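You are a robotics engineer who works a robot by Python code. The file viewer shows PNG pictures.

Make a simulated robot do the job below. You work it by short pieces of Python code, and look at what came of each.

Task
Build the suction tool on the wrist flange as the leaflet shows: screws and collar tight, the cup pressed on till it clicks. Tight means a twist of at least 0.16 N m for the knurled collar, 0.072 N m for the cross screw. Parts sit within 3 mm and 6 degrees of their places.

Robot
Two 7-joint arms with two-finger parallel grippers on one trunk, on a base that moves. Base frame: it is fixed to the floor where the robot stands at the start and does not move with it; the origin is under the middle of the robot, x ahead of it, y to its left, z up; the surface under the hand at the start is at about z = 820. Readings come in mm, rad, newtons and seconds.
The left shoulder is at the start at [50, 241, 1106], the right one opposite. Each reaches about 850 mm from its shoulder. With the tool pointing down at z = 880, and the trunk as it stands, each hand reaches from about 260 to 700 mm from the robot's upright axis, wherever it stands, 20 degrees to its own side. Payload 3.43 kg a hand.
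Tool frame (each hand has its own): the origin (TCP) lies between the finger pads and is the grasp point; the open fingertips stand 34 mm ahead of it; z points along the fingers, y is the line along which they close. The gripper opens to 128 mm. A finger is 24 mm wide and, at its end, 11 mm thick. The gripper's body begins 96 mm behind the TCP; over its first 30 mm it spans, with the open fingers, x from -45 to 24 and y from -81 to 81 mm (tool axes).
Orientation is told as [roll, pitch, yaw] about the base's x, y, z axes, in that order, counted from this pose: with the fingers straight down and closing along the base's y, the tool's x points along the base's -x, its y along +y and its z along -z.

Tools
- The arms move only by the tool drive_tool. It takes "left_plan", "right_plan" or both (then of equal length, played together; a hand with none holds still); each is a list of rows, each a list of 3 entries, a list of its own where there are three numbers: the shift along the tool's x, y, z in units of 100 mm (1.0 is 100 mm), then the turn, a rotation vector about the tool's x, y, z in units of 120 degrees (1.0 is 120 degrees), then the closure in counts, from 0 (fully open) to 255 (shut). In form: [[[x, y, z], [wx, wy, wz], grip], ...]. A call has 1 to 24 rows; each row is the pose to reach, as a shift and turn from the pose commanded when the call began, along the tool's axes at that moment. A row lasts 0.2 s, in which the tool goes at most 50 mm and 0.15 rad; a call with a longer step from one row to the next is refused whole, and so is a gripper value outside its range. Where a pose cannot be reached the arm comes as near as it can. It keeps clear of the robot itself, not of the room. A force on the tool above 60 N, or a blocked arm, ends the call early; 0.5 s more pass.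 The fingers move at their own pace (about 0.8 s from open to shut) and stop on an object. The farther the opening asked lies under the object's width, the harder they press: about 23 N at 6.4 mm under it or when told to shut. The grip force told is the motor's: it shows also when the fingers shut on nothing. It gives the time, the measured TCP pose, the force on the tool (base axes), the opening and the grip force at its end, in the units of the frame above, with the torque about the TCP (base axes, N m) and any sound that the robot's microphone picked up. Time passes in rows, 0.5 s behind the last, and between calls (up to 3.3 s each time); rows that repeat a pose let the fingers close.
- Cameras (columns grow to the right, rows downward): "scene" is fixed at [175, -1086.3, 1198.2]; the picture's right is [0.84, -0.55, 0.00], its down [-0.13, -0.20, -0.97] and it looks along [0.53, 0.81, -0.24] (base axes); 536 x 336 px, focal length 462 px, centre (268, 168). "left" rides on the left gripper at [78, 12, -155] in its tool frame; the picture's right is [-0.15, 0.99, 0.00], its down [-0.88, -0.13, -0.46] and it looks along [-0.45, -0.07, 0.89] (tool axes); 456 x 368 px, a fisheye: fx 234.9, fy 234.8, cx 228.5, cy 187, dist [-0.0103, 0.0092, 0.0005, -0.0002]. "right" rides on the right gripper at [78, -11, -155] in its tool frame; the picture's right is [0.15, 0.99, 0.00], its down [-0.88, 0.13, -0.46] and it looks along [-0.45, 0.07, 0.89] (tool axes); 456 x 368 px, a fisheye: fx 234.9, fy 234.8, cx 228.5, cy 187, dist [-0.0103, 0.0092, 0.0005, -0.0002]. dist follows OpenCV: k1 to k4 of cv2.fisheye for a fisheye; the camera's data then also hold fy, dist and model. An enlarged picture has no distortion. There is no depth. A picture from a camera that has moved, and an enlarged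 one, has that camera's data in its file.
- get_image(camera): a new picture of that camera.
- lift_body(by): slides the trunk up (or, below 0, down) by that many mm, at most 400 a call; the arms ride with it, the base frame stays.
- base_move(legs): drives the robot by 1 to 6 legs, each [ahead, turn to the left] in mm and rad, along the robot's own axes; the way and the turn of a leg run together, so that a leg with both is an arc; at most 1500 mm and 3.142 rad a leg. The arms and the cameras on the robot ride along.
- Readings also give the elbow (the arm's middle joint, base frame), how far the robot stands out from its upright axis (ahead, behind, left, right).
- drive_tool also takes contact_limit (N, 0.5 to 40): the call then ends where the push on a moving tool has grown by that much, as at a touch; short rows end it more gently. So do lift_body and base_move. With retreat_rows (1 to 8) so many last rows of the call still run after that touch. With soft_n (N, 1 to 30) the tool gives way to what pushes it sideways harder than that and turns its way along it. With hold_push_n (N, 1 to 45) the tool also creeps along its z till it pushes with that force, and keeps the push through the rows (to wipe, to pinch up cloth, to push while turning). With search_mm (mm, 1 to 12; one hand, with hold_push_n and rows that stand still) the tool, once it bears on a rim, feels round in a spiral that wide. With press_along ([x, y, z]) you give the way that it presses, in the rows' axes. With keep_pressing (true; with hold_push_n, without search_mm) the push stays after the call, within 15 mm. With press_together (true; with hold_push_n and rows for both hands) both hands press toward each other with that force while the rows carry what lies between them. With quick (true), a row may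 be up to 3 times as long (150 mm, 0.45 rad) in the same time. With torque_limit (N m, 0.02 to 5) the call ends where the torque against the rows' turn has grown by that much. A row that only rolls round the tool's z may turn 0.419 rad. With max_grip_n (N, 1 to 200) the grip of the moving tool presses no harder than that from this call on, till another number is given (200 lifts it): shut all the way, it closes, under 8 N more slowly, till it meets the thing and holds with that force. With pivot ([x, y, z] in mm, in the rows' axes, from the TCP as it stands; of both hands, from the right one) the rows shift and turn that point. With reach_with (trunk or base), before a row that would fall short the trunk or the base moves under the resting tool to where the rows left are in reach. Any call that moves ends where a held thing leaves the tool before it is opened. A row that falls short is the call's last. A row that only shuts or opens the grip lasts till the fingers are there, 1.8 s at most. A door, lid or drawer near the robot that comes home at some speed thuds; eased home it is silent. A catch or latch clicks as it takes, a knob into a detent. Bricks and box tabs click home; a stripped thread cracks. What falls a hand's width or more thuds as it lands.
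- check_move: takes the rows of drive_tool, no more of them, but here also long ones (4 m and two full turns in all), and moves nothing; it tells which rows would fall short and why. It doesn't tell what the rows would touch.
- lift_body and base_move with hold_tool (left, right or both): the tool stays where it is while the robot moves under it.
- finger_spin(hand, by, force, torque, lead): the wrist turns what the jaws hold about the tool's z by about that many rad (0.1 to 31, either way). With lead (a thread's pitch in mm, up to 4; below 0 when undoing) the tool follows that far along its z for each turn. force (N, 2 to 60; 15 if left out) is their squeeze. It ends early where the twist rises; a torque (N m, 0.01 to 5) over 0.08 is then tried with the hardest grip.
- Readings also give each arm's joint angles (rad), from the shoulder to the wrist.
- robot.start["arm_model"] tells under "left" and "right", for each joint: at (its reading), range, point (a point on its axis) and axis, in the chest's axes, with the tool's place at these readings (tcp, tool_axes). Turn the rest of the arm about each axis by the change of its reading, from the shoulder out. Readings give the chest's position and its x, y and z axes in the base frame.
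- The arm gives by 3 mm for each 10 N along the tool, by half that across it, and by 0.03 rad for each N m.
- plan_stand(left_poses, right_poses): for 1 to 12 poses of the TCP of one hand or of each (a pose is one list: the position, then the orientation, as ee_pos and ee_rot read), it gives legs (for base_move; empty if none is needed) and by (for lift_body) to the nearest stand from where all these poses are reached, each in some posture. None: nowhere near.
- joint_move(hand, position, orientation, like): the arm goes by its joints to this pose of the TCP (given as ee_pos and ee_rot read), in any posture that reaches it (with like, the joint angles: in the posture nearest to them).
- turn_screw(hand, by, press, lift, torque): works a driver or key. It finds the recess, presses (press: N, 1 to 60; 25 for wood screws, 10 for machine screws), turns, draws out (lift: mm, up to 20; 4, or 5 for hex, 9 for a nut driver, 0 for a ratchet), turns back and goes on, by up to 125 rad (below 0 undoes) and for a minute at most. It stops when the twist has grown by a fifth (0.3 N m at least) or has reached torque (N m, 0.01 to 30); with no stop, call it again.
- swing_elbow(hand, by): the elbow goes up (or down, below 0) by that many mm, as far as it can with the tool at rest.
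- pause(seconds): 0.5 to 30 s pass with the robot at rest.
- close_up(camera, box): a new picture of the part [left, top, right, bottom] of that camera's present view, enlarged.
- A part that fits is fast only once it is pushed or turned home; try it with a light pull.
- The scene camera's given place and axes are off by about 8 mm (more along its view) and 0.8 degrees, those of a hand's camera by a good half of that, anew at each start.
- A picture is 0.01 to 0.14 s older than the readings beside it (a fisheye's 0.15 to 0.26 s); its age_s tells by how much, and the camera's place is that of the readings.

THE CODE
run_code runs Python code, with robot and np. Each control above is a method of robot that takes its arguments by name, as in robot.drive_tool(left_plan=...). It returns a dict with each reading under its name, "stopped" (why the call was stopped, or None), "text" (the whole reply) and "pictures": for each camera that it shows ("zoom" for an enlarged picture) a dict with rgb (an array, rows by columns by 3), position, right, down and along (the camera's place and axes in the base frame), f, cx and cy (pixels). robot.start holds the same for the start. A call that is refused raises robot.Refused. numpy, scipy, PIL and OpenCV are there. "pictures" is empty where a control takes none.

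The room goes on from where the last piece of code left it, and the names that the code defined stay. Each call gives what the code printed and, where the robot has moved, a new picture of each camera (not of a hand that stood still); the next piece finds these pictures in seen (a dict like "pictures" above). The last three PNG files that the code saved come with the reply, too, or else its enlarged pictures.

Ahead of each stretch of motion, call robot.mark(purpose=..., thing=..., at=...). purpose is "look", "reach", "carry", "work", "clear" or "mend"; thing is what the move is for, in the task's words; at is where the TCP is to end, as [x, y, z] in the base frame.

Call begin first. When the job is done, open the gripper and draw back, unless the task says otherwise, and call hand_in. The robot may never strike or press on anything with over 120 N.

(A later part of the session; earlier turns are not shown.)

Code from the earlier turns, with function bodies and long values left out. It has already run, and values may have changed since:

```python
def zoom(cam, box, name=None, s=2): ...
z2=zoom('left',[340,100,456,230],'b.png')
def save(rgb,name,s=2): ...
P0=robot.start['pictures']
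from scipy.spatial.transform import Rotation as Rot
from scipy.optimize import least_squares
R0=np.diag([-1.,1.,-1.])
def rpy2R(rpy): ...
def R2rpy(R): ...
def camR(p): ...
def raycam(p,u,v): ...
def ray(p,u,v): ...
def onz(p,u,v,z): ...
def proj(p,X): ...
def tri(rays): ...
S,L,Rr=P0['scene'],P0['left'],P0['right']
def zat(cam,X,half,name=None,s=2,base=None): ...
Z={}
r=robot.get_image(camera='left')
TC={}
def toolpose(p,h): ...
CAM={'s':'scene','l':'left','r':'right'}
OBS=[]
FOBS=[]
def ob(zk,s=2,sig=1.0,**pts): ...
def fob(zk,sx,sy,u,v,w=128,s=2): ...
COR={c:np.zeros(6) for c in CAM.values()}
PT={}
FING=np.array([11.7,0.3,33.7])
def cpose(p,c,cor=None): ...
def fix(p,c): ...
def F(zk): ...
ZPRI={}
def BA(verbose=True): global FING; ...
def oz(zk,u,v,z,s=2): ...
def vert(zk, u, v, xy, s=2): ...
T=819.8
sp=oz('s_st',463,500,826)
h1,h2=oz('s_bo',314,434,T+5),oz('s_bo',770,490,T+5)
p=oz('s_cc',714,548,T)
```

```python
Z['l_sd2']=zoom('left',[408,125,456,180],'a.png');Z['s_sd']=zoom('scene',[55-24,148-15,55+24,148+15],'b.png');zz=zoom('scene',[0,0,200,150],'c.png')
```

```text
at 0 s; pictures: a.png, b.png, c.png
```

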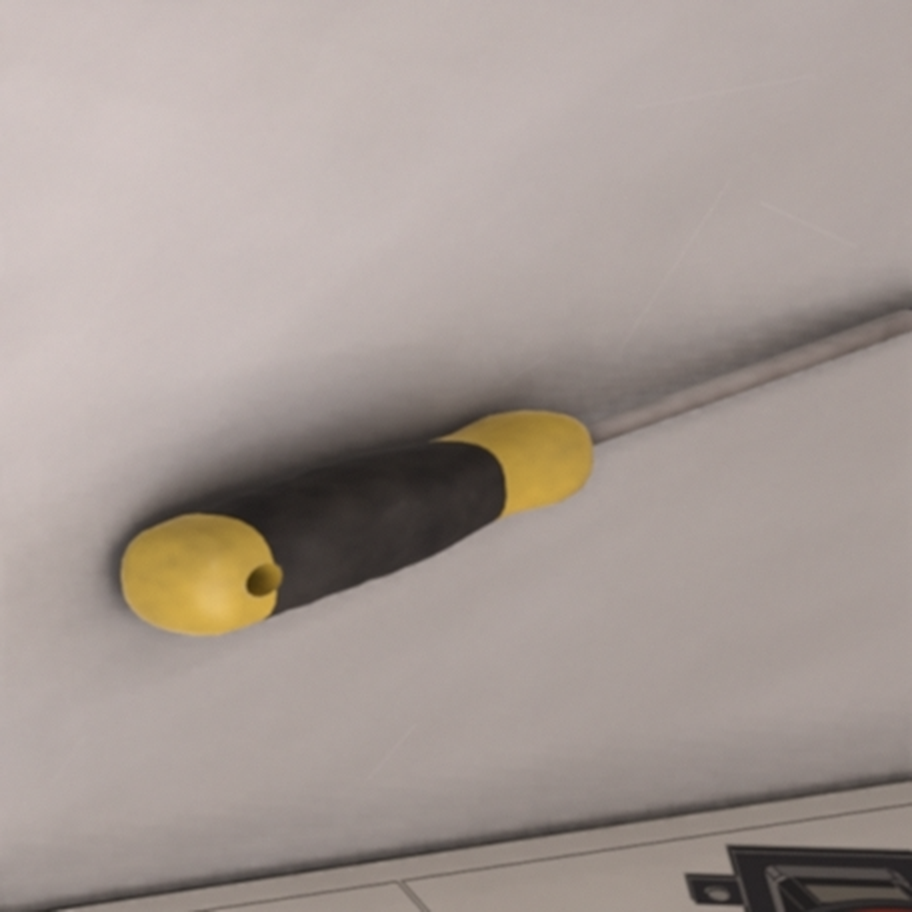

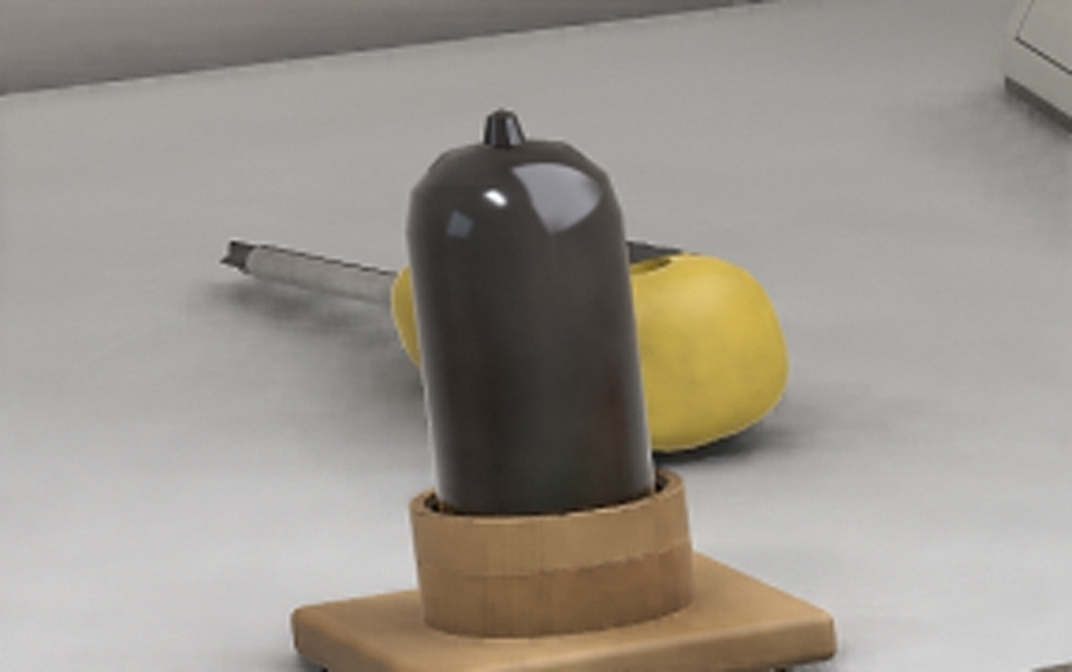

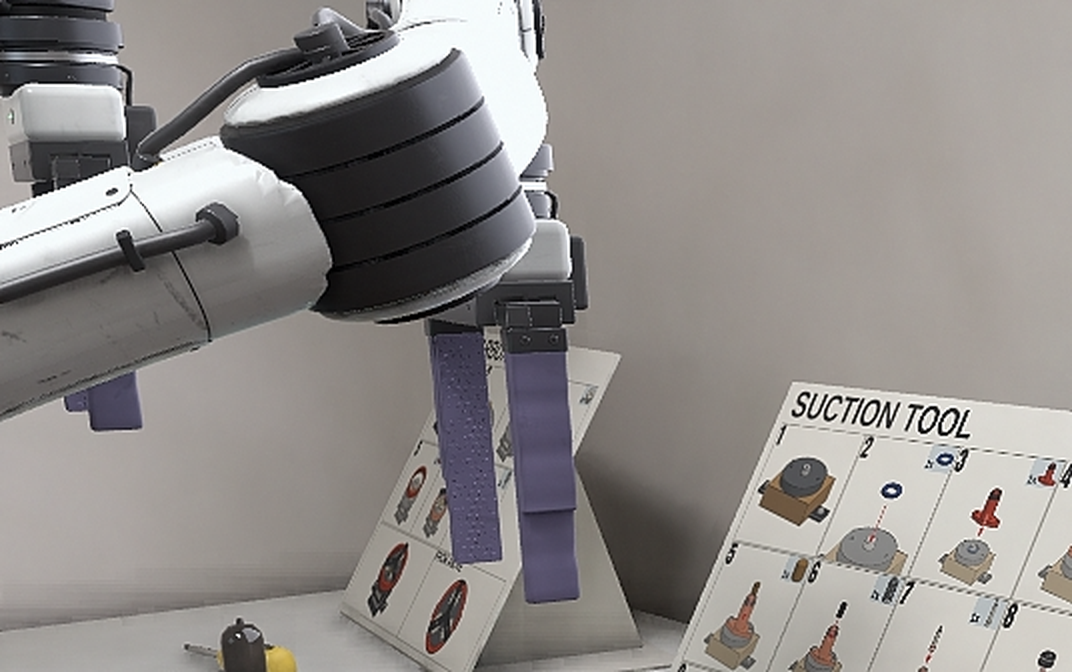

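```python
BY=np.arctan2(-(PT['hL']-PT['hR'])[0],(PT['hL']-PT['hR'])[1]); print(np.degrees(BY))
RB=Rot.from_euler('z',BY).as_matrix()
def b2w(p): return RB@np.array(p,float)
def w2b(p): return RB.T@np.array(p,float)
for n,(u,v,z) in dict(leg1=(437,332,0),leg2=(103,492,0),leg3=(920,193,0),wall=(935,150,0),wall2=(890,20,0),w1=(320,215,50),w2=(480,175,50),w3=(525,70,100)).items(): print(n,w2b(oz('l0',u,v,z,2.5)),oz('l0',u,v,z,2.5))
for n,(u,v,z) in dict(w1=(525,40,50),w2=(725,75,50),edge=(600,202,820),edge2=(1100,258,820)).items(): print(n,w2b(oz('r0',u,v,z,2.5)),oz('r0',u,v,z,2.5))
def onplane(zk,u,v,axis,val,s=2):
    o,d=ray(F(zk),u/s,v/s); o=w2b(o); d=w2b(d); return o+d*(val-o[axis])/d[axis]
print('leaf top r',onplane('s0',679,238,1,-277,2.5),'leaf top l',onplane('s0',442,213,1,150,2.5))
print('clock top',onplane('s0',561,430,0,530,2.5),onplane('s0',394,405,0,485,2.5))
print('leg near',onplane('s0',355,680,0,395,2.5),onplane('s0',380,680,0,395,2.5),'leg far',w2b(oz('s0',72,798,0,2.5)),w2b(oz('s0',308,740,0,2.5)),'wall',w2b(oz('s0',420,770,0,2.5)),w2b(oz('s0',335,722,0,2.5)),w2b(oz('s0',150,757,0,2.5)))
zz=zoom('left',[40,0,240,130],'a.png');Z['s_low']=zoom('scene',[0,200,220,336],'b.png');Z['s_back']=zoom('scene',[250,140,400,230],'c.png')
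print(robot.plan_stand(right_poses=[[868,-574,880,0,0,0],[943,-187,860,0,0,0],[918,-292,860,0,0,0],[476,213,950,0,0,0]]))
```

```text
10.251209863609688
leg1 [ 439.1  -178.34    0.  ] [463.83 -97.34   0.  ]
leg2 [  443.4 -1463.8     0. ] [  696.83 -1361.53     0.  ]
leg3 [ 452.39 1007.31    0.  ] [ 265.91 1071.74    0.  ]
wall [ 356.69 1079.24    0.  ] [ 158.93 1125.49    0.  ]
wall2 [  29.23 1053.45    0.  ] [-158.72 1041.83    0.  ]
w1 [  85.78 -305.16   50.  ] [ 138.72 -285.02   50.  ]
w2 [152.21  48.03  50.  ] [141.23  74.35  50.  ]
w3 [-14.   208.86 100.  ] [-50.95 203.03 100.  ]
w1 [  42.45 -182.84   50.  ] [  74.31 -172.37   50.  ]
w2 [108.69 192.86  50.  ] [ 72.63 209.13  50.  ]
edge [356.25 -83.22 820.  ] [365.37 -18.49 820.  ]
edge2 [351.58 351.44 820.  ] [283.43 408.4  820.  ]
leaf top r [ 757.38 -277.   1083.02] leaf top l [ 757.35  150.   1084.05]
clock top [ 530.   -376.23  949.11] [ 485.   -187.78  944.22]
leg near [ 395.   -251.89  725.75] [ 395.   -296.74  742.52] leg far [ 450.77 1005.54    0.  ] [859.15 902.19   0.  ] wall [963.65 652.95   0.  ] [932.61 931.14   0.  ] [ 605.9  1052.59    0.  ]
{'stopped': None, 'text': 'legs: [[0.0, -1.03], [437.3, 0.0], [0.0, 2.601]]\nby: -100.0', 'legs': [[0.0, -1.03], [437.3, 0.0], [0.0, 2.601]], 'by': -100.0, 'pictures': {}}
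at 0 s; pictures: scene, a.png, b.png, c.png
```

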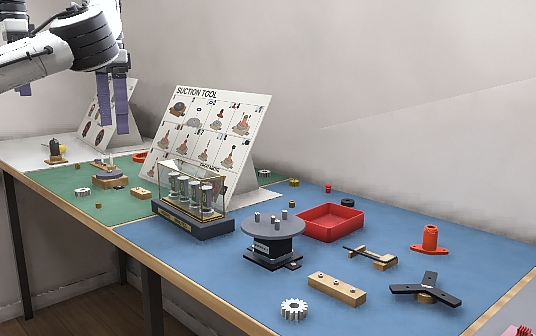

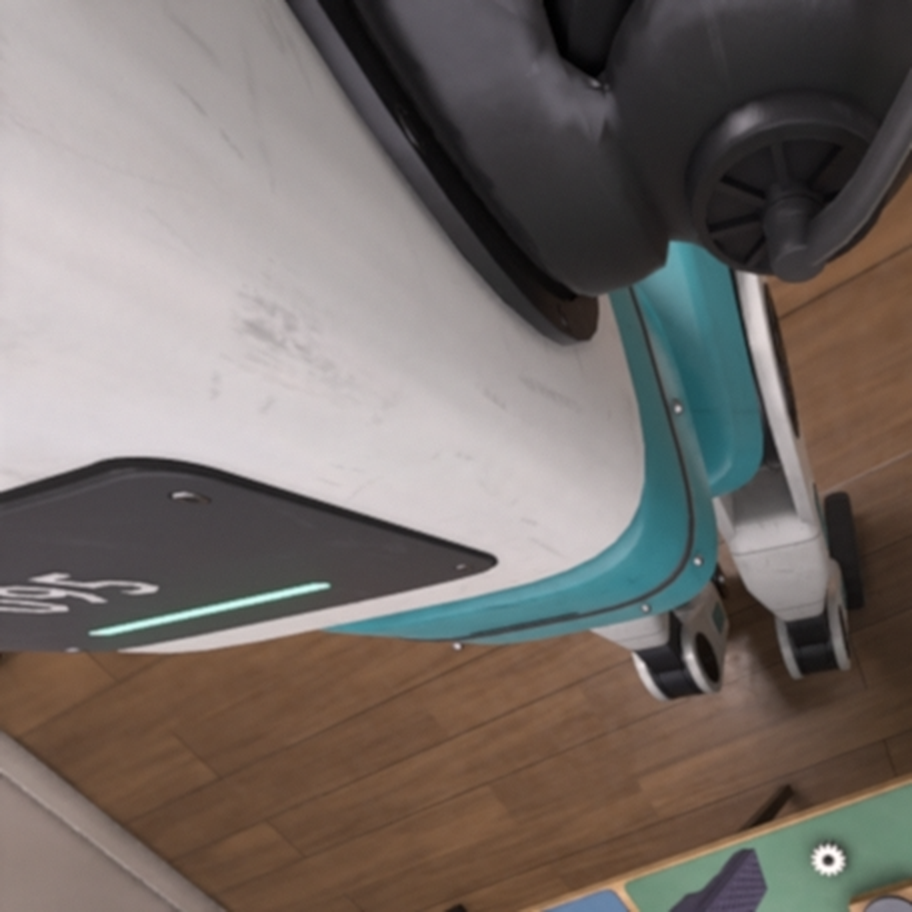

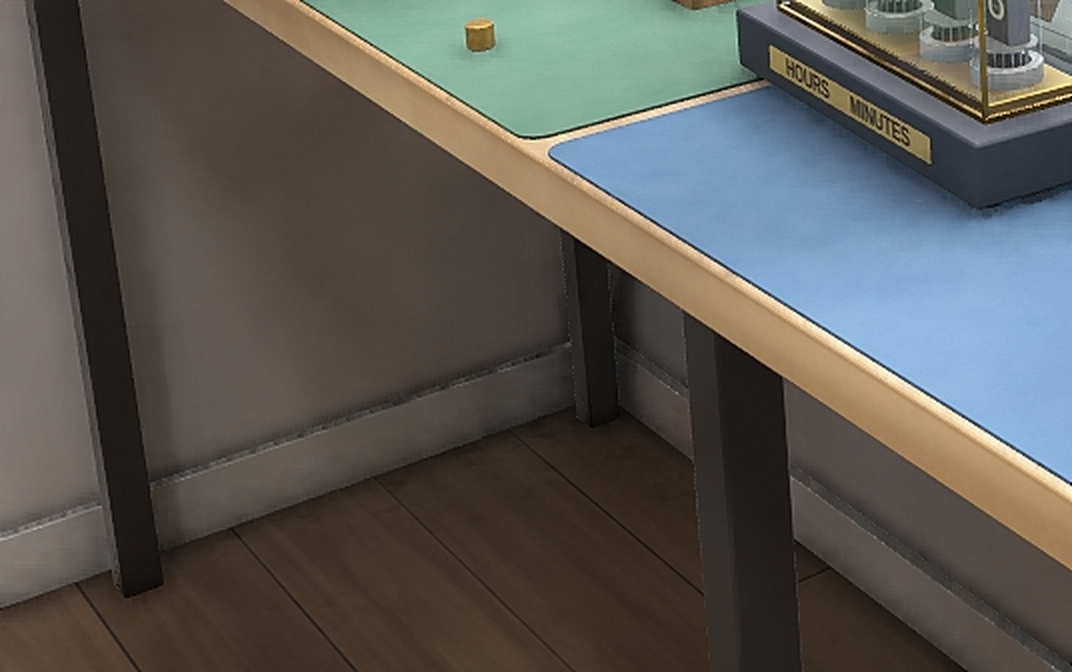

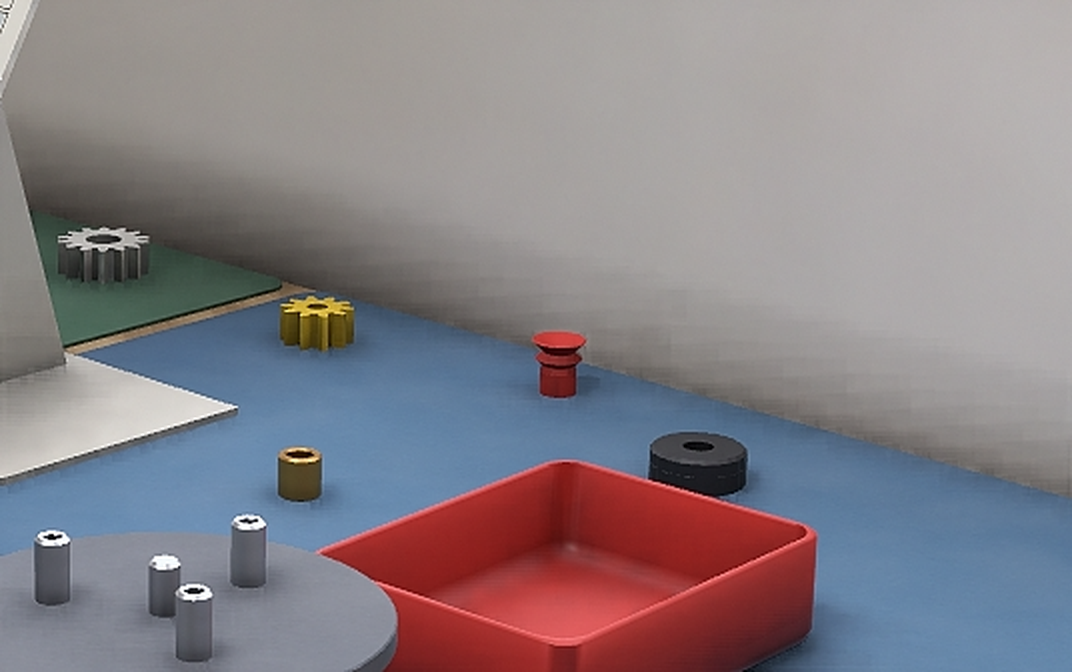

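```python
Z['l_tr']=zz
def onpl(zk,u,v,axis,val,s=2):
    o,d=ray(F(zk),u/s,v/s); return o+d*(val-o[axis])/d[axis]
print('led mid',onpl('l_tr',215,609,1,0))
for x in (100,120,140): print(x,onpl('l_tr',90,634,0,x),onpl('l_tr',330,585,0,x),onpl('l_tr',495,560,0,x),onpl('l_tr',458,646,0,x))
for uv in [(100,652),(300,632),(460,645),(600,632),(680,608)]: print(uv,onpl('l_tr',*uv,1,0),onpl('l_tr',*uv,2,820),onpl('l_tr',*uv,2,700))
print('back edge',[w2b(oz('s_back',u,v,T)) for u,v in [(315,291),(480,338),(1070,497)]])
AM=robot.start['arm_model']
def fk(h,q):
    m=AM[h]; Rm=np.eye(3); t=np.zeros(3); pts=[]
    for i in range(7):
        p=np.array(m['point'][i]); a=np.array(m['axis'][i]); a=a/np.linalg.norm(a)
        pts.append(Rm@p+t)
        Ri=Rot.from_rotvec(a*(q[i]-m['at'][i])).as_matrix()
        t=Rm@(p-Ri@p)+t; Rm=Rm@Ri
    return Rm@np.array(m['tcp'])+t,Rm@np.array(m['tool_axes']).T,np.array(pts)
def ik(h,p,R,q0,w=0.5):
    rg=np.array(AM[h]['range']); q0=np.clip(q0,rg[:,0]+.02,rg[:,1]-.02)
    def f(q):
        a,b,_=fk(h,q); return np.r_[a-p,200*Rot.from_matrix(b@R.T).as_rotvec(),w*(q-q0)]
    s=least_squares(f,q0,bounds=(rg[:,0]+.01,rg[:,1]-.01)); return s.x,np.linalg.norm(s.fun[:6])
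for h in AM:
    P=np.array(AM[h]['point']); print(np.linalg.norm(P[3]-P[1]),np.linalg.norm(P[5]-P[3]))
    q=list(AM[h]['at']); 
    for e in (0.035,0.3,0.5,0.8): q[3]=e; P=fk(h,q)[2]; print(e,np.linalg.norm(P[5]-P[1]))
for n,p in dict(body=[868,-574,820],cup=[943,-187,820],collar=[918,-292,820],fl=PT['nip'],ring=PT['rpeg'],plg=PT['plg'],filt=PT['filt'],scA=PT['scA'],sd0=[434,696,835],sd1=[389,900,828],valve=[391,587,820]).items(): print(n,w2b(p))
```

```text
led mid [ 148.4    -0.   1086.59]
100 [ 100.   -282.74  945.99] [ 100.   -105.44  940.96] [100.    -1.41 924.63] [ 100.   -244.29  711.69]
120 [ 120.   -187.57 1004.89] [ 120.    -41.96 1000.76] [120.    43.47 987.34] [ 120.   -155.99  812.48]
140 [ 140.    -92.4  1063.79] [ 140.     21.51 1060.55] [ 140.     88.35 1050.06] [140.   -67.69 913.26]
(100, 652) [ 164.56    0.   1122.14] [  71.32 -491.93  820.  ] [  34.28 -687.31  700.  ]
(300, 632) [ 154.2     0.   1064.49] [  87.35 -289.3   820.  ] [  54.55 -431.29  700.  ]
(460, 645) [154.71   0.   988.8 ] [ 121.04 -147.    820.  ] [  97.11 -251.5   700.  ]
(600, 632) [135.47   0.   837.83] [132.36 -10.17 820.  ] [111.41 -78.62 700.  ]
(680, 608) [ 92.06   0.   637.25] [126.37  71.48 820.  ] [103.84  24.54 700.  ]
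back edge [array([ 929.61, -193.24,  819.8 ]), array([ 927.69, -285.22,  819.8 ]), array([ 930.27, -547.1 ,  819.8 ])]
310.5898420747208 300.69720650514864
0.035 610.5803455391692
0.3 609.1114913675975
0.5 600.9258398189424
0.8 577.4345855719288
310.6817181618513 300.6214396878573
0.035 610.6032139896063
0.3 609.1156496448461
0.5 600.9158754280261
0.8 577.4037773759635
body [ 751.99 -719.31  820.  ]
cup [ 894.67 -351.84  820.  ]
collar [ 851.38 -450.71  820.  ]
fl [506.31 125.08 860.73]
ring [575.91 364.28 841.39]
plg [575.98 264.53 875.82]
filt [397.7  -45.89 831.77]
scA [516.08 -19.18 839.1 ]
sd0 [550.94 607.65 835.  ]
sd1 [542.96 816.41 828.  ]
valve [489.22 508.05 820.  ]
at 0 s; pictures: none, as the robot has not moved
```

```python
from scipy.spatial.transform import Slerp
def Rb(phi,tilt=0,roll=0):
    # tool orientation: camera side opposite to bench direction phi, fingers leaning towards phi by tilt
    return RB@Rot.from_euler('ZYX',[phi,-tilt,roll],degrees=True).as_matrix()@R0
def G(w): return float(np.clip(255*(1-w/128),0,255))
LAST=dict(robot.start); GRIP={'left':0.,'right':0.}
def pose(h):
    p=robot.get_image(camera=h)['pictures'][h]; return toolpose(p,h)
def rel(p0,R0_,p,R,g): return [(R0_.T@(np.array(p)-p0)/100).tolist(),(Rot.from_matrix(R0_.T@R).as_rotvec()/np.radians(120)).tolist(),float(g)]
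def at(pt,R,off): return np.array(pt,float)-R@np.array(off,float),R
def stand_test(h,stand,poses):
    Rs=RB@Rot.from_euler('z',stand[2],degrees=True).as_matrix(); o=b2w([stand[0],stand[1],0]); p0,Rc=pose(h)
    for n,(p,R) in poses.items():
        pc=Rs.T@(p-o); Rr_=Rs.T@R
        q,e=ik(h,pc-[0,0,1106],Rr_,np.array([1.2,1.0,0.9 if h=='left' else -0.9,1.3,0,1.2,-1.5]))
        r=robot.check_move(**{h+'_plan':[rel(p0,Rc,pc+[0,0,100],Rr_,200),rel(p0,Rc,pc,Rr_,200)]})
        print(n,pc,q,round(e,1),'|',r['text'])
st=(145,-60,14)
stand_test('right',st,dict(body=at(b2w([752,-719,836]),Rb(-55,20),[0,0,34]),bodyp=at(b2w([506,125,870]),Rb(96,20),[0,0,34]),
  scr=at(b2w([516,-51,836]),Rb(60),[0,0,34]),hR=at(b2w([506,98,866]),Rb(90),[0,0,34]),hL=at(b2w([506,152,866]),Rb(90),[0,0,34]),
  drv=at(b2w([506,152,1060]),Rb(60),[0,0,0]),filt=at(b2w([398,-46,826]),Rb(75),[0,0,34]),col=at(b2w([851,-451,824]),Rb(-10,10),[0,0,34]),cup=at(b2w([895,-352,827]),Rb(25,25),[0,0,34])))
stand_test('left',st,dict(scr=at(b2w([516,-19,836]),Rb(-60),[0,0,34]),hL=at(b2w([506,152,866]),Rb(-90),[0,0,34]),drv=at(b2w([548,680,835]),Rb(92,20),[0,0,22]),
  filt=at(b2w([398,-46,826]),Rb(-45),[0,0,34]),spring=at(b2w([576,330,838]),Rb(0),[0,0,34]),tube=at(b2w([506,125,905]),Rb(-20),[0,0,34])))
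```

```text
body [ 425.38 -775.42  867.95] [ 1.44  1.33 -1.44  0.82 -1.83  1.29 -2.41] 0.0 | every row is in reach
bodyp [393.41  80.66 901.95] [ 1.63  0.25 -1.58  1.81 -1.57  1.22 -2.99] 3.2 | right hand would fall short: row 2 (row 2: joint 7 at its end (1 is at the shoulder); short by 59.0 mm and 0.017 rad; another posture of the arm reaches the last pose; with reach_with the robot looks for a place from which the rows are in reach)
scr [362.16 -81.02 870.  ] [ 1.58  0.53 -1.58  2.05 -1.56  1.56 -2.42] 0.0 | every row is in reach
hR [388.5   65.97 900.  ] [ 1.75  0.04 -1.66  1.58 -1.4   1.49 -2.94] 0.0 | every row is in reach
hL [401.56 118.37 900.  ] [ 1.65 -0.14 -1.56  1.34 -1.49  1.58 -2.99] 0.0 | every row is in reach
drv [ 401.56  118.37 1060.  ] [ 2.04 -0.18 -1.54  1.12 -1.13  1.72 -2.6 ] 0.0 | right hand would fall short: row 1 (row 1: the arm would meet the robot's body; short by 11.0 mm and 0.052 rad; another posture of the arm reaches the last pose; with reach_with the robot looks for a place from which the rows are in reach)
filt [248.87 -47.62 860.  ] [ 1.57  0.36 -1.61  2.33 -1.6   1.54 -2.24] 0.0 | every row is in reach
col [ 585.04 -547.78  857.48] [ 1.6   0.92 -1.72  0.81 -1.53  1.33 -2.83] 0.0 | every row is in reach
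cup [ 642.98 -467.51  857.81] [ 1.69  1.   -1.9   1.22 -1.57  0.91 -2.99] 28.5 | right hand would fall short: row 1, 2 (row 1: joint 7 at its end (1 is at the shoulder); short by 71.0 mm and 0.07 rad; another posture of the arm reaches the last pose; with reach_with the robot looks for a place from which the rows are in reach)
scr [369.9  -49.97 870.  ] [ 1.4   0.08 -1.4   1.7  -1.72  1.75 -2.84] 0.0 | left hand would fall short: row 1, 2 (row 1: joint 2 at its end (1 is at the shoulder); short by 176.0 mm and 0.681 rad; another posture of the arm reaches the last pose; with reach_with the robot looks for a place from which the rows are in reach)
hL [401.56 118.37 900.  ] [ 0.12 -0.39 -0.34  2.28  2.6   2.    1.29] 112.1 | left hand would fall short: row 1, 2 (row 1: joint 1, 7 at its end (1 is at the shoulder); short by 71.0 mm and 0.628 rad; another posture of the arm reaches the last pose; with reach_with the robot looks for a place from which the rows are in reach)
drv [568.49 613.16 855.67] [ 1.76  0.23  2.18  0.76  0.75  0.99 -2.53] 0.0 | left hand would fall short: row 2 (row 2: joint 1, 2 at its end (1 is at the shoulder); short by 9.0 mm and 0.0 rad; another posture of the arm reaches the last pose; with reach_with the robot looks for a place from which the rows are in reach)
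filt [248.87 -47.62 860.  ] [ 1.38  0.03 -1.48  2.05 -1.7   1.73 -2.17] 0.0 | left hand would fall short: row 1, 2 (row 1: joint 2 at its end (1 is at the shoulder); short by 164.0 mm and 0.506 rad; another posture of the arm reaches the last pose; with reach_with the robot looks for a place from which the rows are in reach)
spring [512.55 274.15 872.  ] [ 1.17  0.74 -0.97  1.55 -1.88  1.88 -2.71] 0.0 | every row is in reach
tube [395.03  92.17 939.  ] [ 1.35  0.45 -1.09  1.92 -1.64  2.   -2.32] 0.0 | left hand would fall short: row 1, 2 (row 1: joint 2 at its end (1 is at the shoulder); short by 29.0 mm and 0.087 rad; another posture of the arm reaches the last pose; with reach_with the robot looks for a place from which the rows are in reach)
at 0 s; pictures: scene
```

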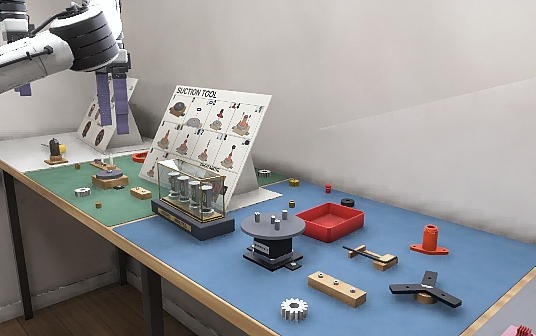

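```python
ring=np.array([502.0,461.2,837.0])
ph,Rh=at(ring+[0,0,75],Rb(80),[0,0,34])
q0=np.array(LAST['left_joint angles'])
p0,Rc=pose('left')
print(robot.check_move(left_plan=[rel(p0,Rc,ph,Rh,180),rel(p0,Rc,ph-[0,0,80],Rh,180)])['text'])
for seed in ([1.3,1.0,-1.2,1.3,-1.6,1.7,-1.4],[1.8,1.0,-1.7,1.3,-1.4,1.4,-1.4],[1.0,1.0,-0.9,1.3,-1.9,1.9,-1.4],q0):
    q,e=ik('left',ph-[0,0,1106],Rh,np.array(seed)); print(q,e)
    for s in np.linspace(0,1,7):
        a,b,P=fk('left',q0+(q-q0)*s); print('   ',a+[0,0,1106],b[:,2],P[3]+[0,0,1106])
```

```text
every row is in reach
[ 1.48  1.07 -1.18  1.31 -1.7   1.86 -1.35] 0.0002924343693495907
    [ 287.49  237.45 1118.2 ] [ 0. -0. -1.] [  98.4   467.87 1312.74]
    [ 327.75  335.2  1137.27] [ 0.16 -0.1  -0.98] [  50.55  508.2  1264.67]
    [ 348.44  424.2  1115.46] [ 0.24 -0.19 -0.95] [  32.94  536.23 1201.56]
    [ 372.27  477.5  1059.83] [ 0.25 -0.26 -0.94] [  48.97  549.95 1139.76]
    [409.27 488.9  996.76] [ 0.18 -0.28 -0.94] [  93.6   548.53 1095.42]
    [455.01 474.53 952.76] [ 0.08 -0.21 -0.97] [ 154.7   532.47 1080.21]
    [502.  461.2 946. ] [ 0. -0. -1.] [ 216.29  503.42 1098.46]
[ 1.87  1.08 -1.77  1.31 -1.45  1.67 -1.35] 0.0003016297761261853
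    [ 287.49  237.45 1118.2 ] [ 0. -0. -1.] [  98.4   467.87 1312.74]
    [ 324.69  336.41 1132.62] [ 0.15 -0.15 -0.98] [  41.23  508.57 1263.8 ]
    [ 345.6   418.71 1101.69] [ 0.23 -0.29 -0.93] [  21.91  536.83 1196.99]
    [ 375.26  455.99 1038.56] [ 0.23 -0.39 -0.89] [  43.33  550.29 1135.75]
    [417.67 451.85 975.46] [ 0.15 -0.41 -0.9 ] [  95.06  548.47 1101.49]
    [462.29 440.05 938.03] [ 0.05 -0.29 -0.96] [ 157.01  532.77 1106.39]
    [502.  461.2 946. ] [ 0. -0. -1.] [ 206.4   505.89 1150.06]
[ 1.26  0.99 -0.81  1.31 -1.89  2.   -1.38] 0.00037358425445238374
    [ 287.49  237.45 1118.2 ] [ 0. -0. -1.] [  98.4   467.87 1312.74]
    [ 330.02  336.17 1140.41] [ 0.17 -0.08 -0.98] [  55.86  509.64 1262.11]
    [ 351.31  429.18 1122.79] [ 0.26 -0.13 -0.96] [  40.92  537.85 1197.57]
    [ 373.11  489.51 1070.15] [ 0.26 -0.18 -0.95] [  56.93  550.53 1133.12]
    [ 407.55  507.   1006.61] [ 0.2  -0.21 -0.96] [ 100.38  546.81 1082.92]
    [453.   490.81 959.  ] [ 0.09 -0.16 -0.98] [ 161.7   527.   1057.97]
    [502.  461.2 946. ] [ 0. -0. -1.] [ 227.42  492.58 1063.6 ]
[-0.74  2.32  0.39  1.31 -0.91  1.29 -1.5 ] 0.0014916863508823662
    [ 287.49  237.45 1118.2 ] [ 0. -0. -1.] [  98.4   467.87 1312.74]
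    [ 335.57  247.03 1106.94] [-0.02 -0.08 -1.  ] [ 119.25  467.01 1307.7 ]
    [ 383.2   268.35 1086.57] [-0.02 -0.13 -0.99] [ 139.45  466.2  1300.53]
    [ 426.62  301.38 1057.75] [-0.02 -0.15 -0.99] [ 158.81  465.44 1291.32]
    [ 462.4   345.49 1022.49] [-0.01 -0.13 -0.99] [ 177.11  464.72 1280.21]
    [487.98 399.39 983.93] [ 0.   -0.08 -1.  ] [ 194.16  464.05 1267.31]
    [502.  461.2 946. ] [ 0. -0. -1.] [ 209.8   463.42 1252.8 ]
at 0 s; pictures: scene
```

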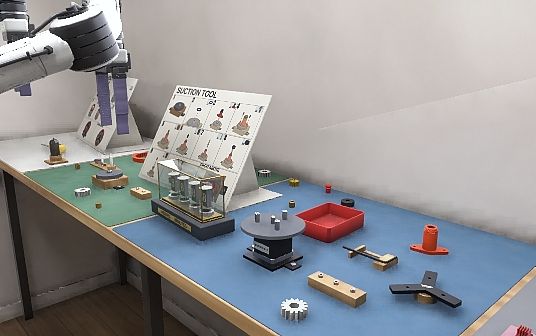

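```python
def show(r,hs=('left','right')):
    global LAST
    LAST=dict(LAST); LAST.update({k:v for k,v in r.items() if k!='pictures'})
    print('t',r.get('t'),'stopped:',r['stopped'])
    known=('left_','right_','trunk travel','robot x','stands out','chest','t:')
    for ln in r['text'].split('\n'):
        if not ln.startswith(known): print('  >',ln)
    for h in hs:
        print(' ',h,r[h+'_ee_pos'],r[h+'_ee_rot'],'F',r[h+'_ft_force'],'T',r[h+'_ft_torque'],'w',r[h+'_gripper_width'],'gf',r[h+'_grasp_force'],'q',r[h+'_joint angles'],'el',r[h+'_elbow'])
        for k in r:
            if k.startswith(h+'_') and k[len(h)+1:] not in ('ee_pos','ee_rot','ft_force','ft_torque','gripper_width','grasp_force','joint angles','elbow'): print('  ',k,r[k])
    return r
def mkpath(wps,blend=40):
    # dense poses through waypoints [(p,R)], corners rounded
    P=[np.array(w[0],float) for w in wps]; Rs=Rot.from_matrix([w[1] for w in wps]); n=len(P)
    c=[max(np.linalg.norm(P[i+1]-P[i]),300*(Rs[i+1]*Rs[i].inv()).magnitude(),1e-3) for i in range(n-1)]
    s=np.r_[0,np.cumsum(c)]; sl=Slerp(s,Rs); ts=np.linspace(0,s[-1],600); out=[]
    lin=lambda t: np.array([np.interp(t,s,[p[k] for p in P]) for k in range(3)])
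    for t in ts:
        p=lin(t)
        for i in range(1,n-1):
            b=min(blend,c[i-1]*.5,c[i]*.5)
            if abs(t-s[i])<b:
                w=(t-s[i]+b)/(2*b); p=(1-w)**2*lin(s[i]-b)+2*w*(1-w)*P[i]+w*w*lin(s[i]+b)
        out.append(p)
    return np.array(out),sl(np.clip(ts,0,s[-1]))
def sample(wps,v=40,w=0.13,blend=40,n=None):
    P,Rs=mkpath(wps,blend)
    d=np.maximum(np.linalg.norm(np.diff(P,axis=0),axis=1)/v,(Rs[1:]*Rs[:-1].inv()).magnitude()/w)+1e-9
    s=np.r_[0,np.cumsum(d)]
    prof=lambda m: np.array([min(1,(i+1)/2.5,(m-i)/3.0) for i in range(m)])
    if n is None:
        n=1
        while prof(n).sum()<s[-1]: n+=1
    cs=np.cumsum(prof(n)); cs=cs/cs[-1]*s[-1]
    ii=[int(round(np.interp(x,s,np.arange(len(s))))) for x in cs]
    return [(P[i],Rs[i].as_matrix()) for i in ii]
def mkrows(h,wps,g=None,v=40,w=0.13,blend=40,n=None,gfrom=0,start=None):
    p0,Rc=start if start is not None else pose(h)
    ps=sample([(p0,Rc)]+list(wps),v,w,blend,n)
    return [rel(p0,Rc,p,R,GRIP[h] if (g is None or i<gfrom) else g) for i,(p,R) in enumerate(ps)]
def go(h,wps,g=None,v=40,w=0.13,blend=40,gfrom=0,check=True,tail=0,dry=False,**kw):
    rows=mkrows(h,wps,g,v,w,blend,gfrom=gfrom); rows+= [rows[-1]]*tail
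    assert len(rows)<=24,len(rows)
    if check or dry:
        t=robot.check_move(**{h+'_plan':rows})['text']
        if dry: print(len(rows),t); return
        if 'every row is in reach' not in t: print('NOT RUN:',t); return None
    r=robot.drive_tool(**{h+'_plan':rows},**kw); GRIP[h]=rows[-1][2]
    return show(r,(h,))
def grip(h,g,n=1,**kw):
    r=robot.drive_tool(**{h+'_plan':[[[0,0,0],[0,0,0],float(g)]]*n},**kw); GRIP[h]=g
    return show(r,(h,))
def look(key,X,half=38,name=None,s=2):
    cam=CAM[key[0]]; b=fix(robot.get_image(camera=cam)['pictures'][cam],cam); u,v=proj(b,X)
    H,W=b['rgb'].shape[:2]; hw=half*(536/336 if cam=='scene' else 1)
    u=np.clip(u,hw,W-hw); v=np.clip(v,half,H-half)
    Z[key]=zoom(cam,[u-hw,v-half,u+hw,v+half],name,s); return Z[key]
def pred(key,names,s=2):
    print(key,{n:tuple(np.round(proj(F(key),PT[n])*s,1).tolist()) for n in names})
robot.mark(purpose='reach',thing='blue seal ring',at=[502,461,867])
r=show(robot.joint_move(hand='left',position=ph.tolist(),orientation=R2rpy(Rh).tolist(),like=[1.7,1.08,-1.5,1.31,-1.56,1.75,-1.35]))
print(pose('left')[0],pose('right')[0],r['chest position'],r['chest axes'])
look('l_r1',[505,440,835],42,'a.png');pred('l_r1',['rpeg','peg','sFL'])
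look('l_r1b',[520,362,850],48,'b.png');pred('l_r1b',['plg','sFR','sBR'])
```

```text
t 4.4 stopped: None
  left [501.2, 459.9, 946.3] [0.003, 0.001, 1.57] F [0.1, -0.4, -0.2] T [0.0, 0.02, -0.05] w 127.7 gf 0.0 q [1.674, 1.086, -1.473, 1.304, -1.573, 1.766, -1.351] el [209.8, 508.5, 1124.1]
  right [439.2, -26.2, 1051.4] [-0.001, 0.001, 0.0] F [-0.6, -0.3, 0.0] T [-0.01, -0.01, 0.01] w 127.9 gf 0.1 q [1.909, 0.25, -1.442, 1.466, -1.258, 1.808, -1.866] el [334.1, -298.9, 1206.8]
[502.15 462.9  946.91] [ 439.09  -26.43 1051.18] [-0.2, -0.4, 1105.8] [[1.0, 0.0, 0.0], [0.0, 1.0, 0.0], [0.0, 0.0, 1.0]]
l_r1 {'rpeg': (516.3, 673.2), 'peg': (365.1, 238.6), 'sFL': (724.8, 775.2)}
l_r1b {'plg': (474.3, 528.8), 'sFR': (573.1, 335.7), 'sBR': (343.7, 439.6)}
at 4 s; pictures: scene, left, a.png, b.png
```

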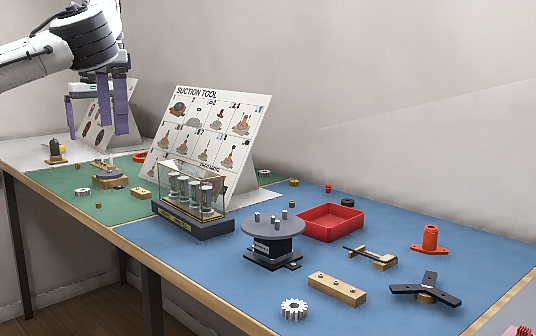

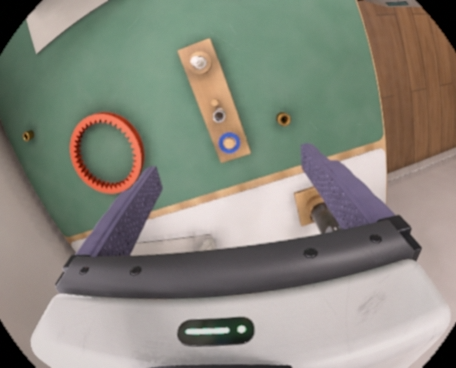

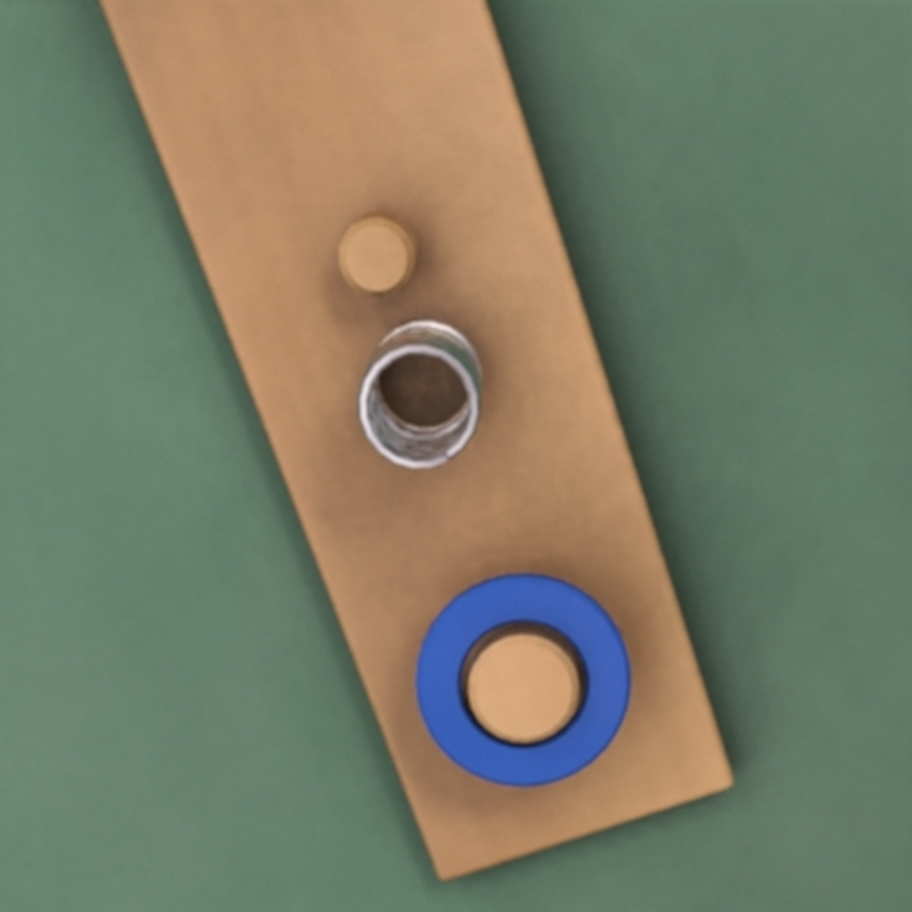

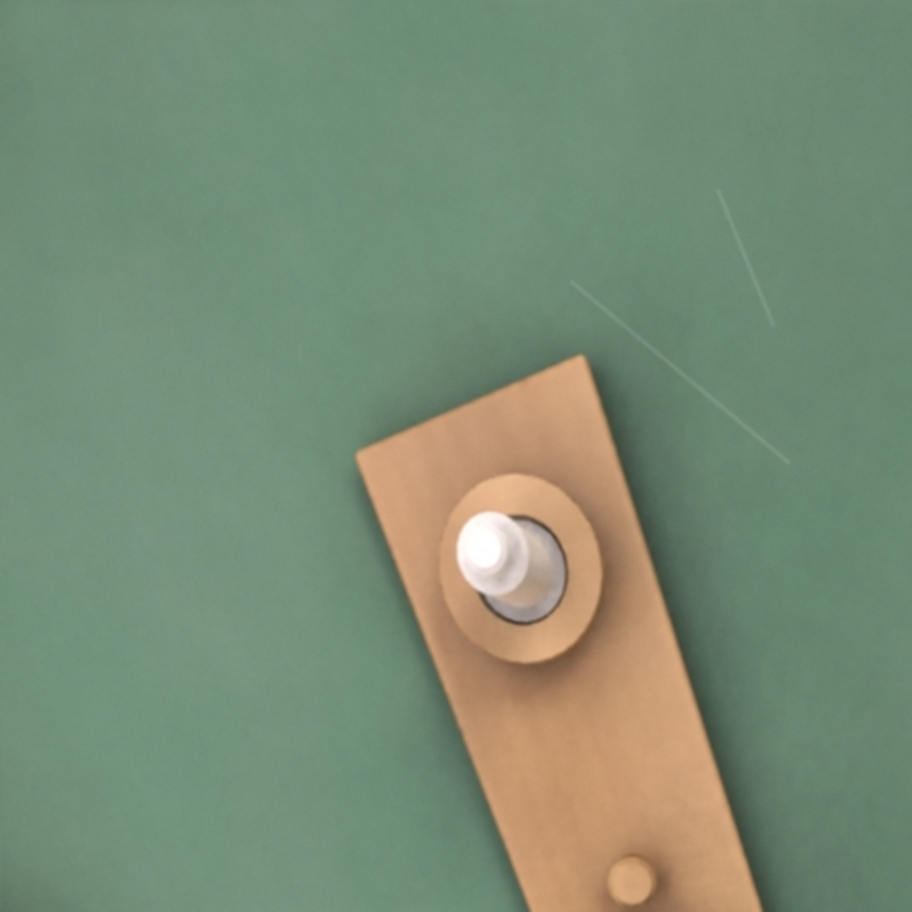

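```python
HIST=[]
def cmp(h,r=None,p=None):
    r=r or LAST
    pc,Rc=toolpose(p,h) if p else pose(h); pe=np.array(r[h+'_ee_pos']); Re=rpy2R(r[h+'_ee_rot'])
    a,b,_=fk(h,r[h+'_joint angles']); Rz=Rot.from_euler('z',r['robot x, y, heading'][2]*(abs(r['robot x, y, heading'][2])>.02)).as_matrix(); a=Rz@a+r['chest position']; b=Rz@b
    print(h,'cam-ee',pc-pe,Rot.from_matrix(Rc@Re.T).as_rotvec()*1000,'fk-ee',a-pe,Rot.from_matrix(b@Re.T).as_rotvec()*1000)
cmp('left',robot.start,P0['left']);cmp('right',robot.start,P0['right']);cmp('left');cmp('right')
print(LAST['robot x, y, heading'], R2rpy(Rh).round(4).tolist(),R2rpy(pose('left')[1]).round(4).tolist())
look('s_r1',[502,461,885],24,'a.png')
pe=np.array(LAST['left_ee_pos']);Re=rpy2R(LAST['left_ee_rot'])
for sx,sy in ((1,1),(1,-1),(-1,-1)): print(sx,sy,proj(F('s_r1'),pe+Re@[sx*11.7,sy*64.4,33.6])*2)
pred('s_r1',['rpeg','plg'])
```

```text
left cam-ee [0.89 1.71 1.4 ] [ 0.22  0.03 -0.25] fk-ee [0.49 0.55 0.3 ] [-0.98 -0.47  0.94]
right cam-ee [-0.21 -0.21 -0.21] [ 0.76 -0.88 -0.99] fk-ee [-0.21 -0.56 -1.45] [1.81 0.05 0.23]
left cam-ee [0.95 3.   0.61] [0.3  0.11 1.64] fk-ee [1.05 0.93 0.31] [-0.04 -2.56  0.36]
right cam-ee [-0.11 -0.23 -0.22] [ 0.65 -0.84 -1.01] fk-ee [ 0.44 -0.75 -1.38] [ 1.35 -0.43 -0.43]
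[-0.3, -0.6, 0.004] [0.0, 0.0, 1.5752] [0.0031, 0.0007, 1.5716]
1 1 [239.7 256.4]
1 -1 [815.76 201.21]
-1 -1 [788.89 186.31]
s_r1 {'rpeg': (552.9, 516.7), 'plg': (727.6, 441.8)}
at 4 s; pictures: a.png
```

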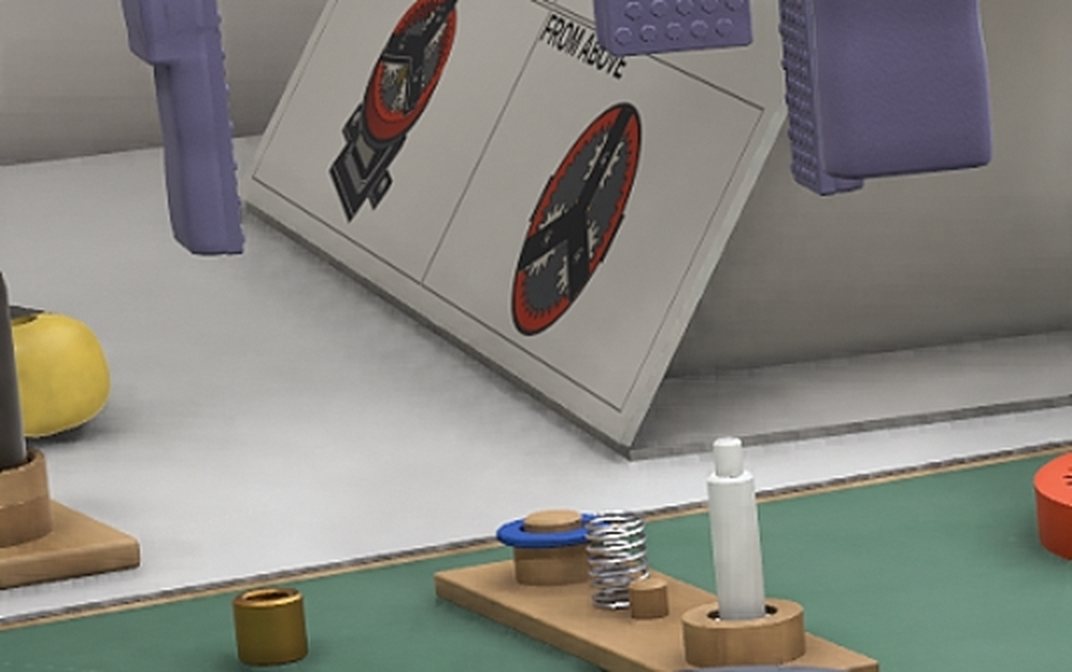

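```python
from scipy.sparse import lil_matrix
XOBS=[]  # (picture key, key of a picture of that hand at the same time, sx, sy, width, ray, sigma)
def xob(zk,hk,sx,sy,w,u,v,s=2): XOBS.append((zk,hk,sx,sy,w,raycam(Z[zk],u/s,v/s),1.2/Z[zk]['f']))
VN={}
def vid(zk): return (zk[0],)+tuple(np.round(Z[zk]['position'],0).tolist())
_vk={}
def view(zk):
    if zk not in _vk or np.linalg.norm(np.array(_vk[zk][1:])-Z[zk]['position'])>1.5:
        _vk[zk]=next((v for v in _vk.values() if v[0]==zk[0] and np.linalg.norm(np.array(v[1:])-Z[zk]['position'])<1.5),vid(zk))
    return _vk[zk]
def vpose(zk,cor,vn):
    o,Rc=cpose(Z[zk],CAM[zk[0]],cor)
    if vn is not None: o=o+vn[:3]; Rc=Rot.from_rotvec(vn[3:]).as_matrix()@Rc
    return o,Rc
def BA(verbose=True):
    global FING
    views={}
    for zk,n,d,s in OBS: views.setdefault(n,set()).add(view(zk))
    names=[n for n in views if len(views[n])>1]; ix={n:i for i,n in enumerate(names)}
    obs=[o for o in OBS if o[1] in ix]
    zks=sorted(set([o[0] for o in obs]+[o[0] for o in XOBS]+[o[1] for o in XOBS])); zi={k:i for i,k in enumerate(zks)}
    vs=sorted(set(view(k) for k in zks if k[0]!='s')); vi={v:i for i,v in enumerate(vs)}
    X0=[tri([(lambda o,Rc:(o,Rc@d))(*cpose(Z[zk],CAM[zk[0]])) for zk,m,d,s in obs if m==n])[0] for n in names]
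    cams=list(CAM.values()); N=21+3*len(names)
    x0=np.r_[np.concatenate([COR[c] for c in cams]),FING,np.ravel(X0),np.ravel([VN.get(v,np.zeros(6)) for v in vs])]
    oi=np.array([zi[o[0]] for o in obs]); pi=np.array([ix[o[1]] for o in obs]); od=np.array([o[2] for o in obs]); osg=np.array([o[3] for o in obs])
    def res(x):
        cor={c:x[6*i:6*i+6] for i,c in enumerate(cams)}; fg=x[18:21]; X=x[21:N].reshape(-1,3); V=x[N:].reshape(-1,6); r=[]
        cp=[vpose(k,cor[CAM[k[0]]],None if k[0]=='s' else V[vi[view(k)]]) for k in zks]
        O=np.array([c[0] for c in cp]); RC=np.array([c[1] for c in cp])
        c=np.einsum('nji,nj->ni',RC[oi],X[pi]-O[oi]); D=np.linalg.norm(c,axis=1)
        r.append(((c/D[:,None]-od)/np.hypot(osg,0.12/D)[:,None]).ravel())
        tc={h:(TC[h][1]+TC[h][0]@cor[h][:3],TC[h][0]@Rot.from_rotvec(cor[h][3:]).as_matrix()) for h in TC}
        for zk,sx,sy,w,d,s in FOBS:
            o,Rc=tc[CAM[zk[0]]]; c=Rc.T@(np.array([sx*fg[0],sy*(w/2+fg[1]),fg[2]])-o); r.append((c/np.linalg.norm(c)-d)/s)
        for zk,hk,sx,sy,w,d,s in XOBS:
            o,Rc=tc[CAM[hk[0]]]; c=Rc.T@(np.array([sx*fg[0],sy*(w/2+fg[1]),fg[2]])-o); Xw=O[zi[hk]]+RC[zi[hk]]@c
            c=RC[zi[zk]].T@(Xw-O[zi[zk]]); r.append((c/np.linalg.norm(c)-d)/s)
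        for c in cams: r.append(cor[c]/(np.array([3,3,4,.005,.005,.005])*(2 if c=='scene' else 1)))
        r.append((fg-[11.7,0.3,33.7])/[.5,.4,.5]); r.append((V/np.array([.7,.7,.7,.001,.001,.001])).ravel())
        for n,(zv,sg) in ZPRI.items():
            if n in ix: r.append([(X[ix[n],2]-zv)/sg])
        for grp in LEVEL:
            g=[X[ix[n],2]-dz for n,dz in grp if n in ix]; r.append((np.array(g)-np.mean(g))/0.4)
        return np.concatenate(r)
    so=least_squares(res,x0,x_scale='jac',loss='soft_l1',f_scale=2,max_nfev=40)
    x=so.x; sd=np.sqrt(np.diag(np.linalg.pinv(so.jac.T@so.jac)))
    for i,c in enumerate(cams): COR[c]=x[6*i:6*i+6]
    FING=x[18:21]
    for n in names: PT[n]=x[21+3*ix[n]:24+3*ix[n]]
    for v in vs: VN[v]=x[N+6*vi[v]:N+6*vi[v]+6]
    if verbose:
        for i,c in enumerate(cams): print(c,COR[c][:3],np.degrees(COR[c][3:]),'sd',sd[6*i:6*i+3],np.degrees(sd[6*i+3:6*i+6]))
        print('fing',FING,'cost',round(so.cost,1))
        al=obs+FOBS+XOBS; rr=np.linalg.norm(so.fun[:3*len(al)].reshape(-1,3),axis=1)
        print('big',[(o[0],o[1],round(float(e),1)) for o,e in zip(al,rr) if e>2.5])
        for n in names:
            if verbose is True or n in verbose: print(n,PT[n],sd[21+3*ix[n]:24+3*ix[n]])
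LEVEL=[[('hL',0),('hR',0)],[('sBR',0),('sFL',0),('sFR',0)],[('scA',0),('scB',0)]]
def FV(zk):
    o,Rc=vpose(zk,None,VN.get(view(zk)) if zk[0]!='s' else None); q=dict(Z[zk]); q.update(position=o,right=Rc[:,0],down=Rc[:,1],along=Rc[:,2]); return q
ob('l_r1',rpeg=(523.5,687.5),peg=(375.5,256.5),sFL=(734,785))
ob('l_r1b',plg=(484,549),sFR=(583,353),sBR=(355,456))
xob('s_r1','l_r1',1,1,127.7,243,253);xob('s_r1','l_r1',1,-1,127.7,819,196);xob('s_r1','l_r1',-1,-1,127.7,792,181)
BA(['rpeg','peg','plg','nip','hL','hR','sFL','scA','filt'])
for v in VN: print(v,VN[v][:3],VN[v][3:]*1000)
zt=PT['rpeg'][2]-3.0
print('ring',oz('l_r1',523.5,680,zt),np.linalg.norm(oz('l_r1',416.5,680,zt)-oz('l_r1',630.5,680,zt)),np.linalg.norm(oz('l_r1',460,683,zt)-oz('l_r1',589,683,zt)))
print('spring',oz('l_r1',420,407,PT['sFL'][2]+20),oz('l_r1',427,377,PT['sFL'][2]))
```

```text
scene [-2.51  4.53 -7.68] [-0.57 -0.47  0.09] sd [2.82 3.48 4.08] [0.15 0.11 0.16]
left [-0.24  2.72 -1.3 ] [ 0.31 -0.21  0.6 ] sd [0.59 0.58 0.89] [0.15 0.15 0.07]
right [ 1.93 -2.46  3.72] [ 0.16  0.04 -0.55] sd [0.51 0.73 0.9 ] [0.2  0.13 0.07]
fing [11.8   0.74 33.65] cost 18.3
big []
nip [475.41 213.8  860.82] [0.67 0.66 1.  ]
hL [470.56 240.52 853.92] [0.66 0.67 0.98]
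hR [480.17 187.19 853.78] [0.68 0.66 1.  ]
plg [519.47 364.1  875.49] [0.66 0.69 0.94]
peg [510.48 413.19 833.61] [0.68 0.72 0.99]
rpeg [501.47 462.17 841.1 ] [0.69 0.79 1.03]
sFL [477.71 483.28 825.93] [0.71 0.84 1.  ]
scA [510.77  73.47 839.04] [0.77 0.73 1.15]
filt [398.79  26.   832.21] [0.75 0.78 1.28]
('l', 210.0, 250.0, 1274.0) [-0.41  0.02  0.16] [ 0.04  0.27 -0.24]
('l', 491.0, 385.0, 1102.0) [ 0.18 -0.42  0.06] [-0.27 -0.26  0.03]
('r', 361.0, -38.0, 1206.0) [ 0.29  0.44 -0.17] [-0.04 -0.07  0.3 ]
ring [501.19 462.6  838.1 ] 25.449333809237224 15.350267957213854
spring [507.38 428.44 845.93] [507.19 428.43 825.93]
at 4 s; pictures: none, as the robot has not moved
```

```python
def tip(h):
    p,R=pose(h); return p+R@[0,0,33.65]
def tipat(x,R): return at(x,R,[0,0,33.65])
r=go('left',[tipat([501.2,462.6,833.2],Rh)],g=G(36),v=16)
print(tip('left'));cmp('left')
look('l_r2',[501,462,837],42,'a.png');look('s_r2',[501,462,840],14,'b.png');pred('l_r2',['rpeg'])
```

```text
t 6.2 stopped: None
  > left joints allow a turn about the tool's z of: [1.571, -4.189]
  left [501.6, 461.2, 866.5] [0.002, 0.001, 1.576] F [0.2, 0.0, 0.5] T [-0.02, -0.01, 0.01] w 35.7 gf 0.0 q [1.517, 1.112, -1.503, 1.34, -1.597, 1.585, -1.335] el [206.5, 510.6, 1099.3]
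[501.77 462.02 832.4 ]
left cam-ee [ 0.22  0.92 -0.45] [-1.97 -0.59  2.05] fk-ee [-0.27  0.35 -0.09] [-0.29 -0.96  3.59]
l_r2 {'rpeg': (449.3, 487.2)}
at 6 s; pictures: scene, left, a.png, b.png
```

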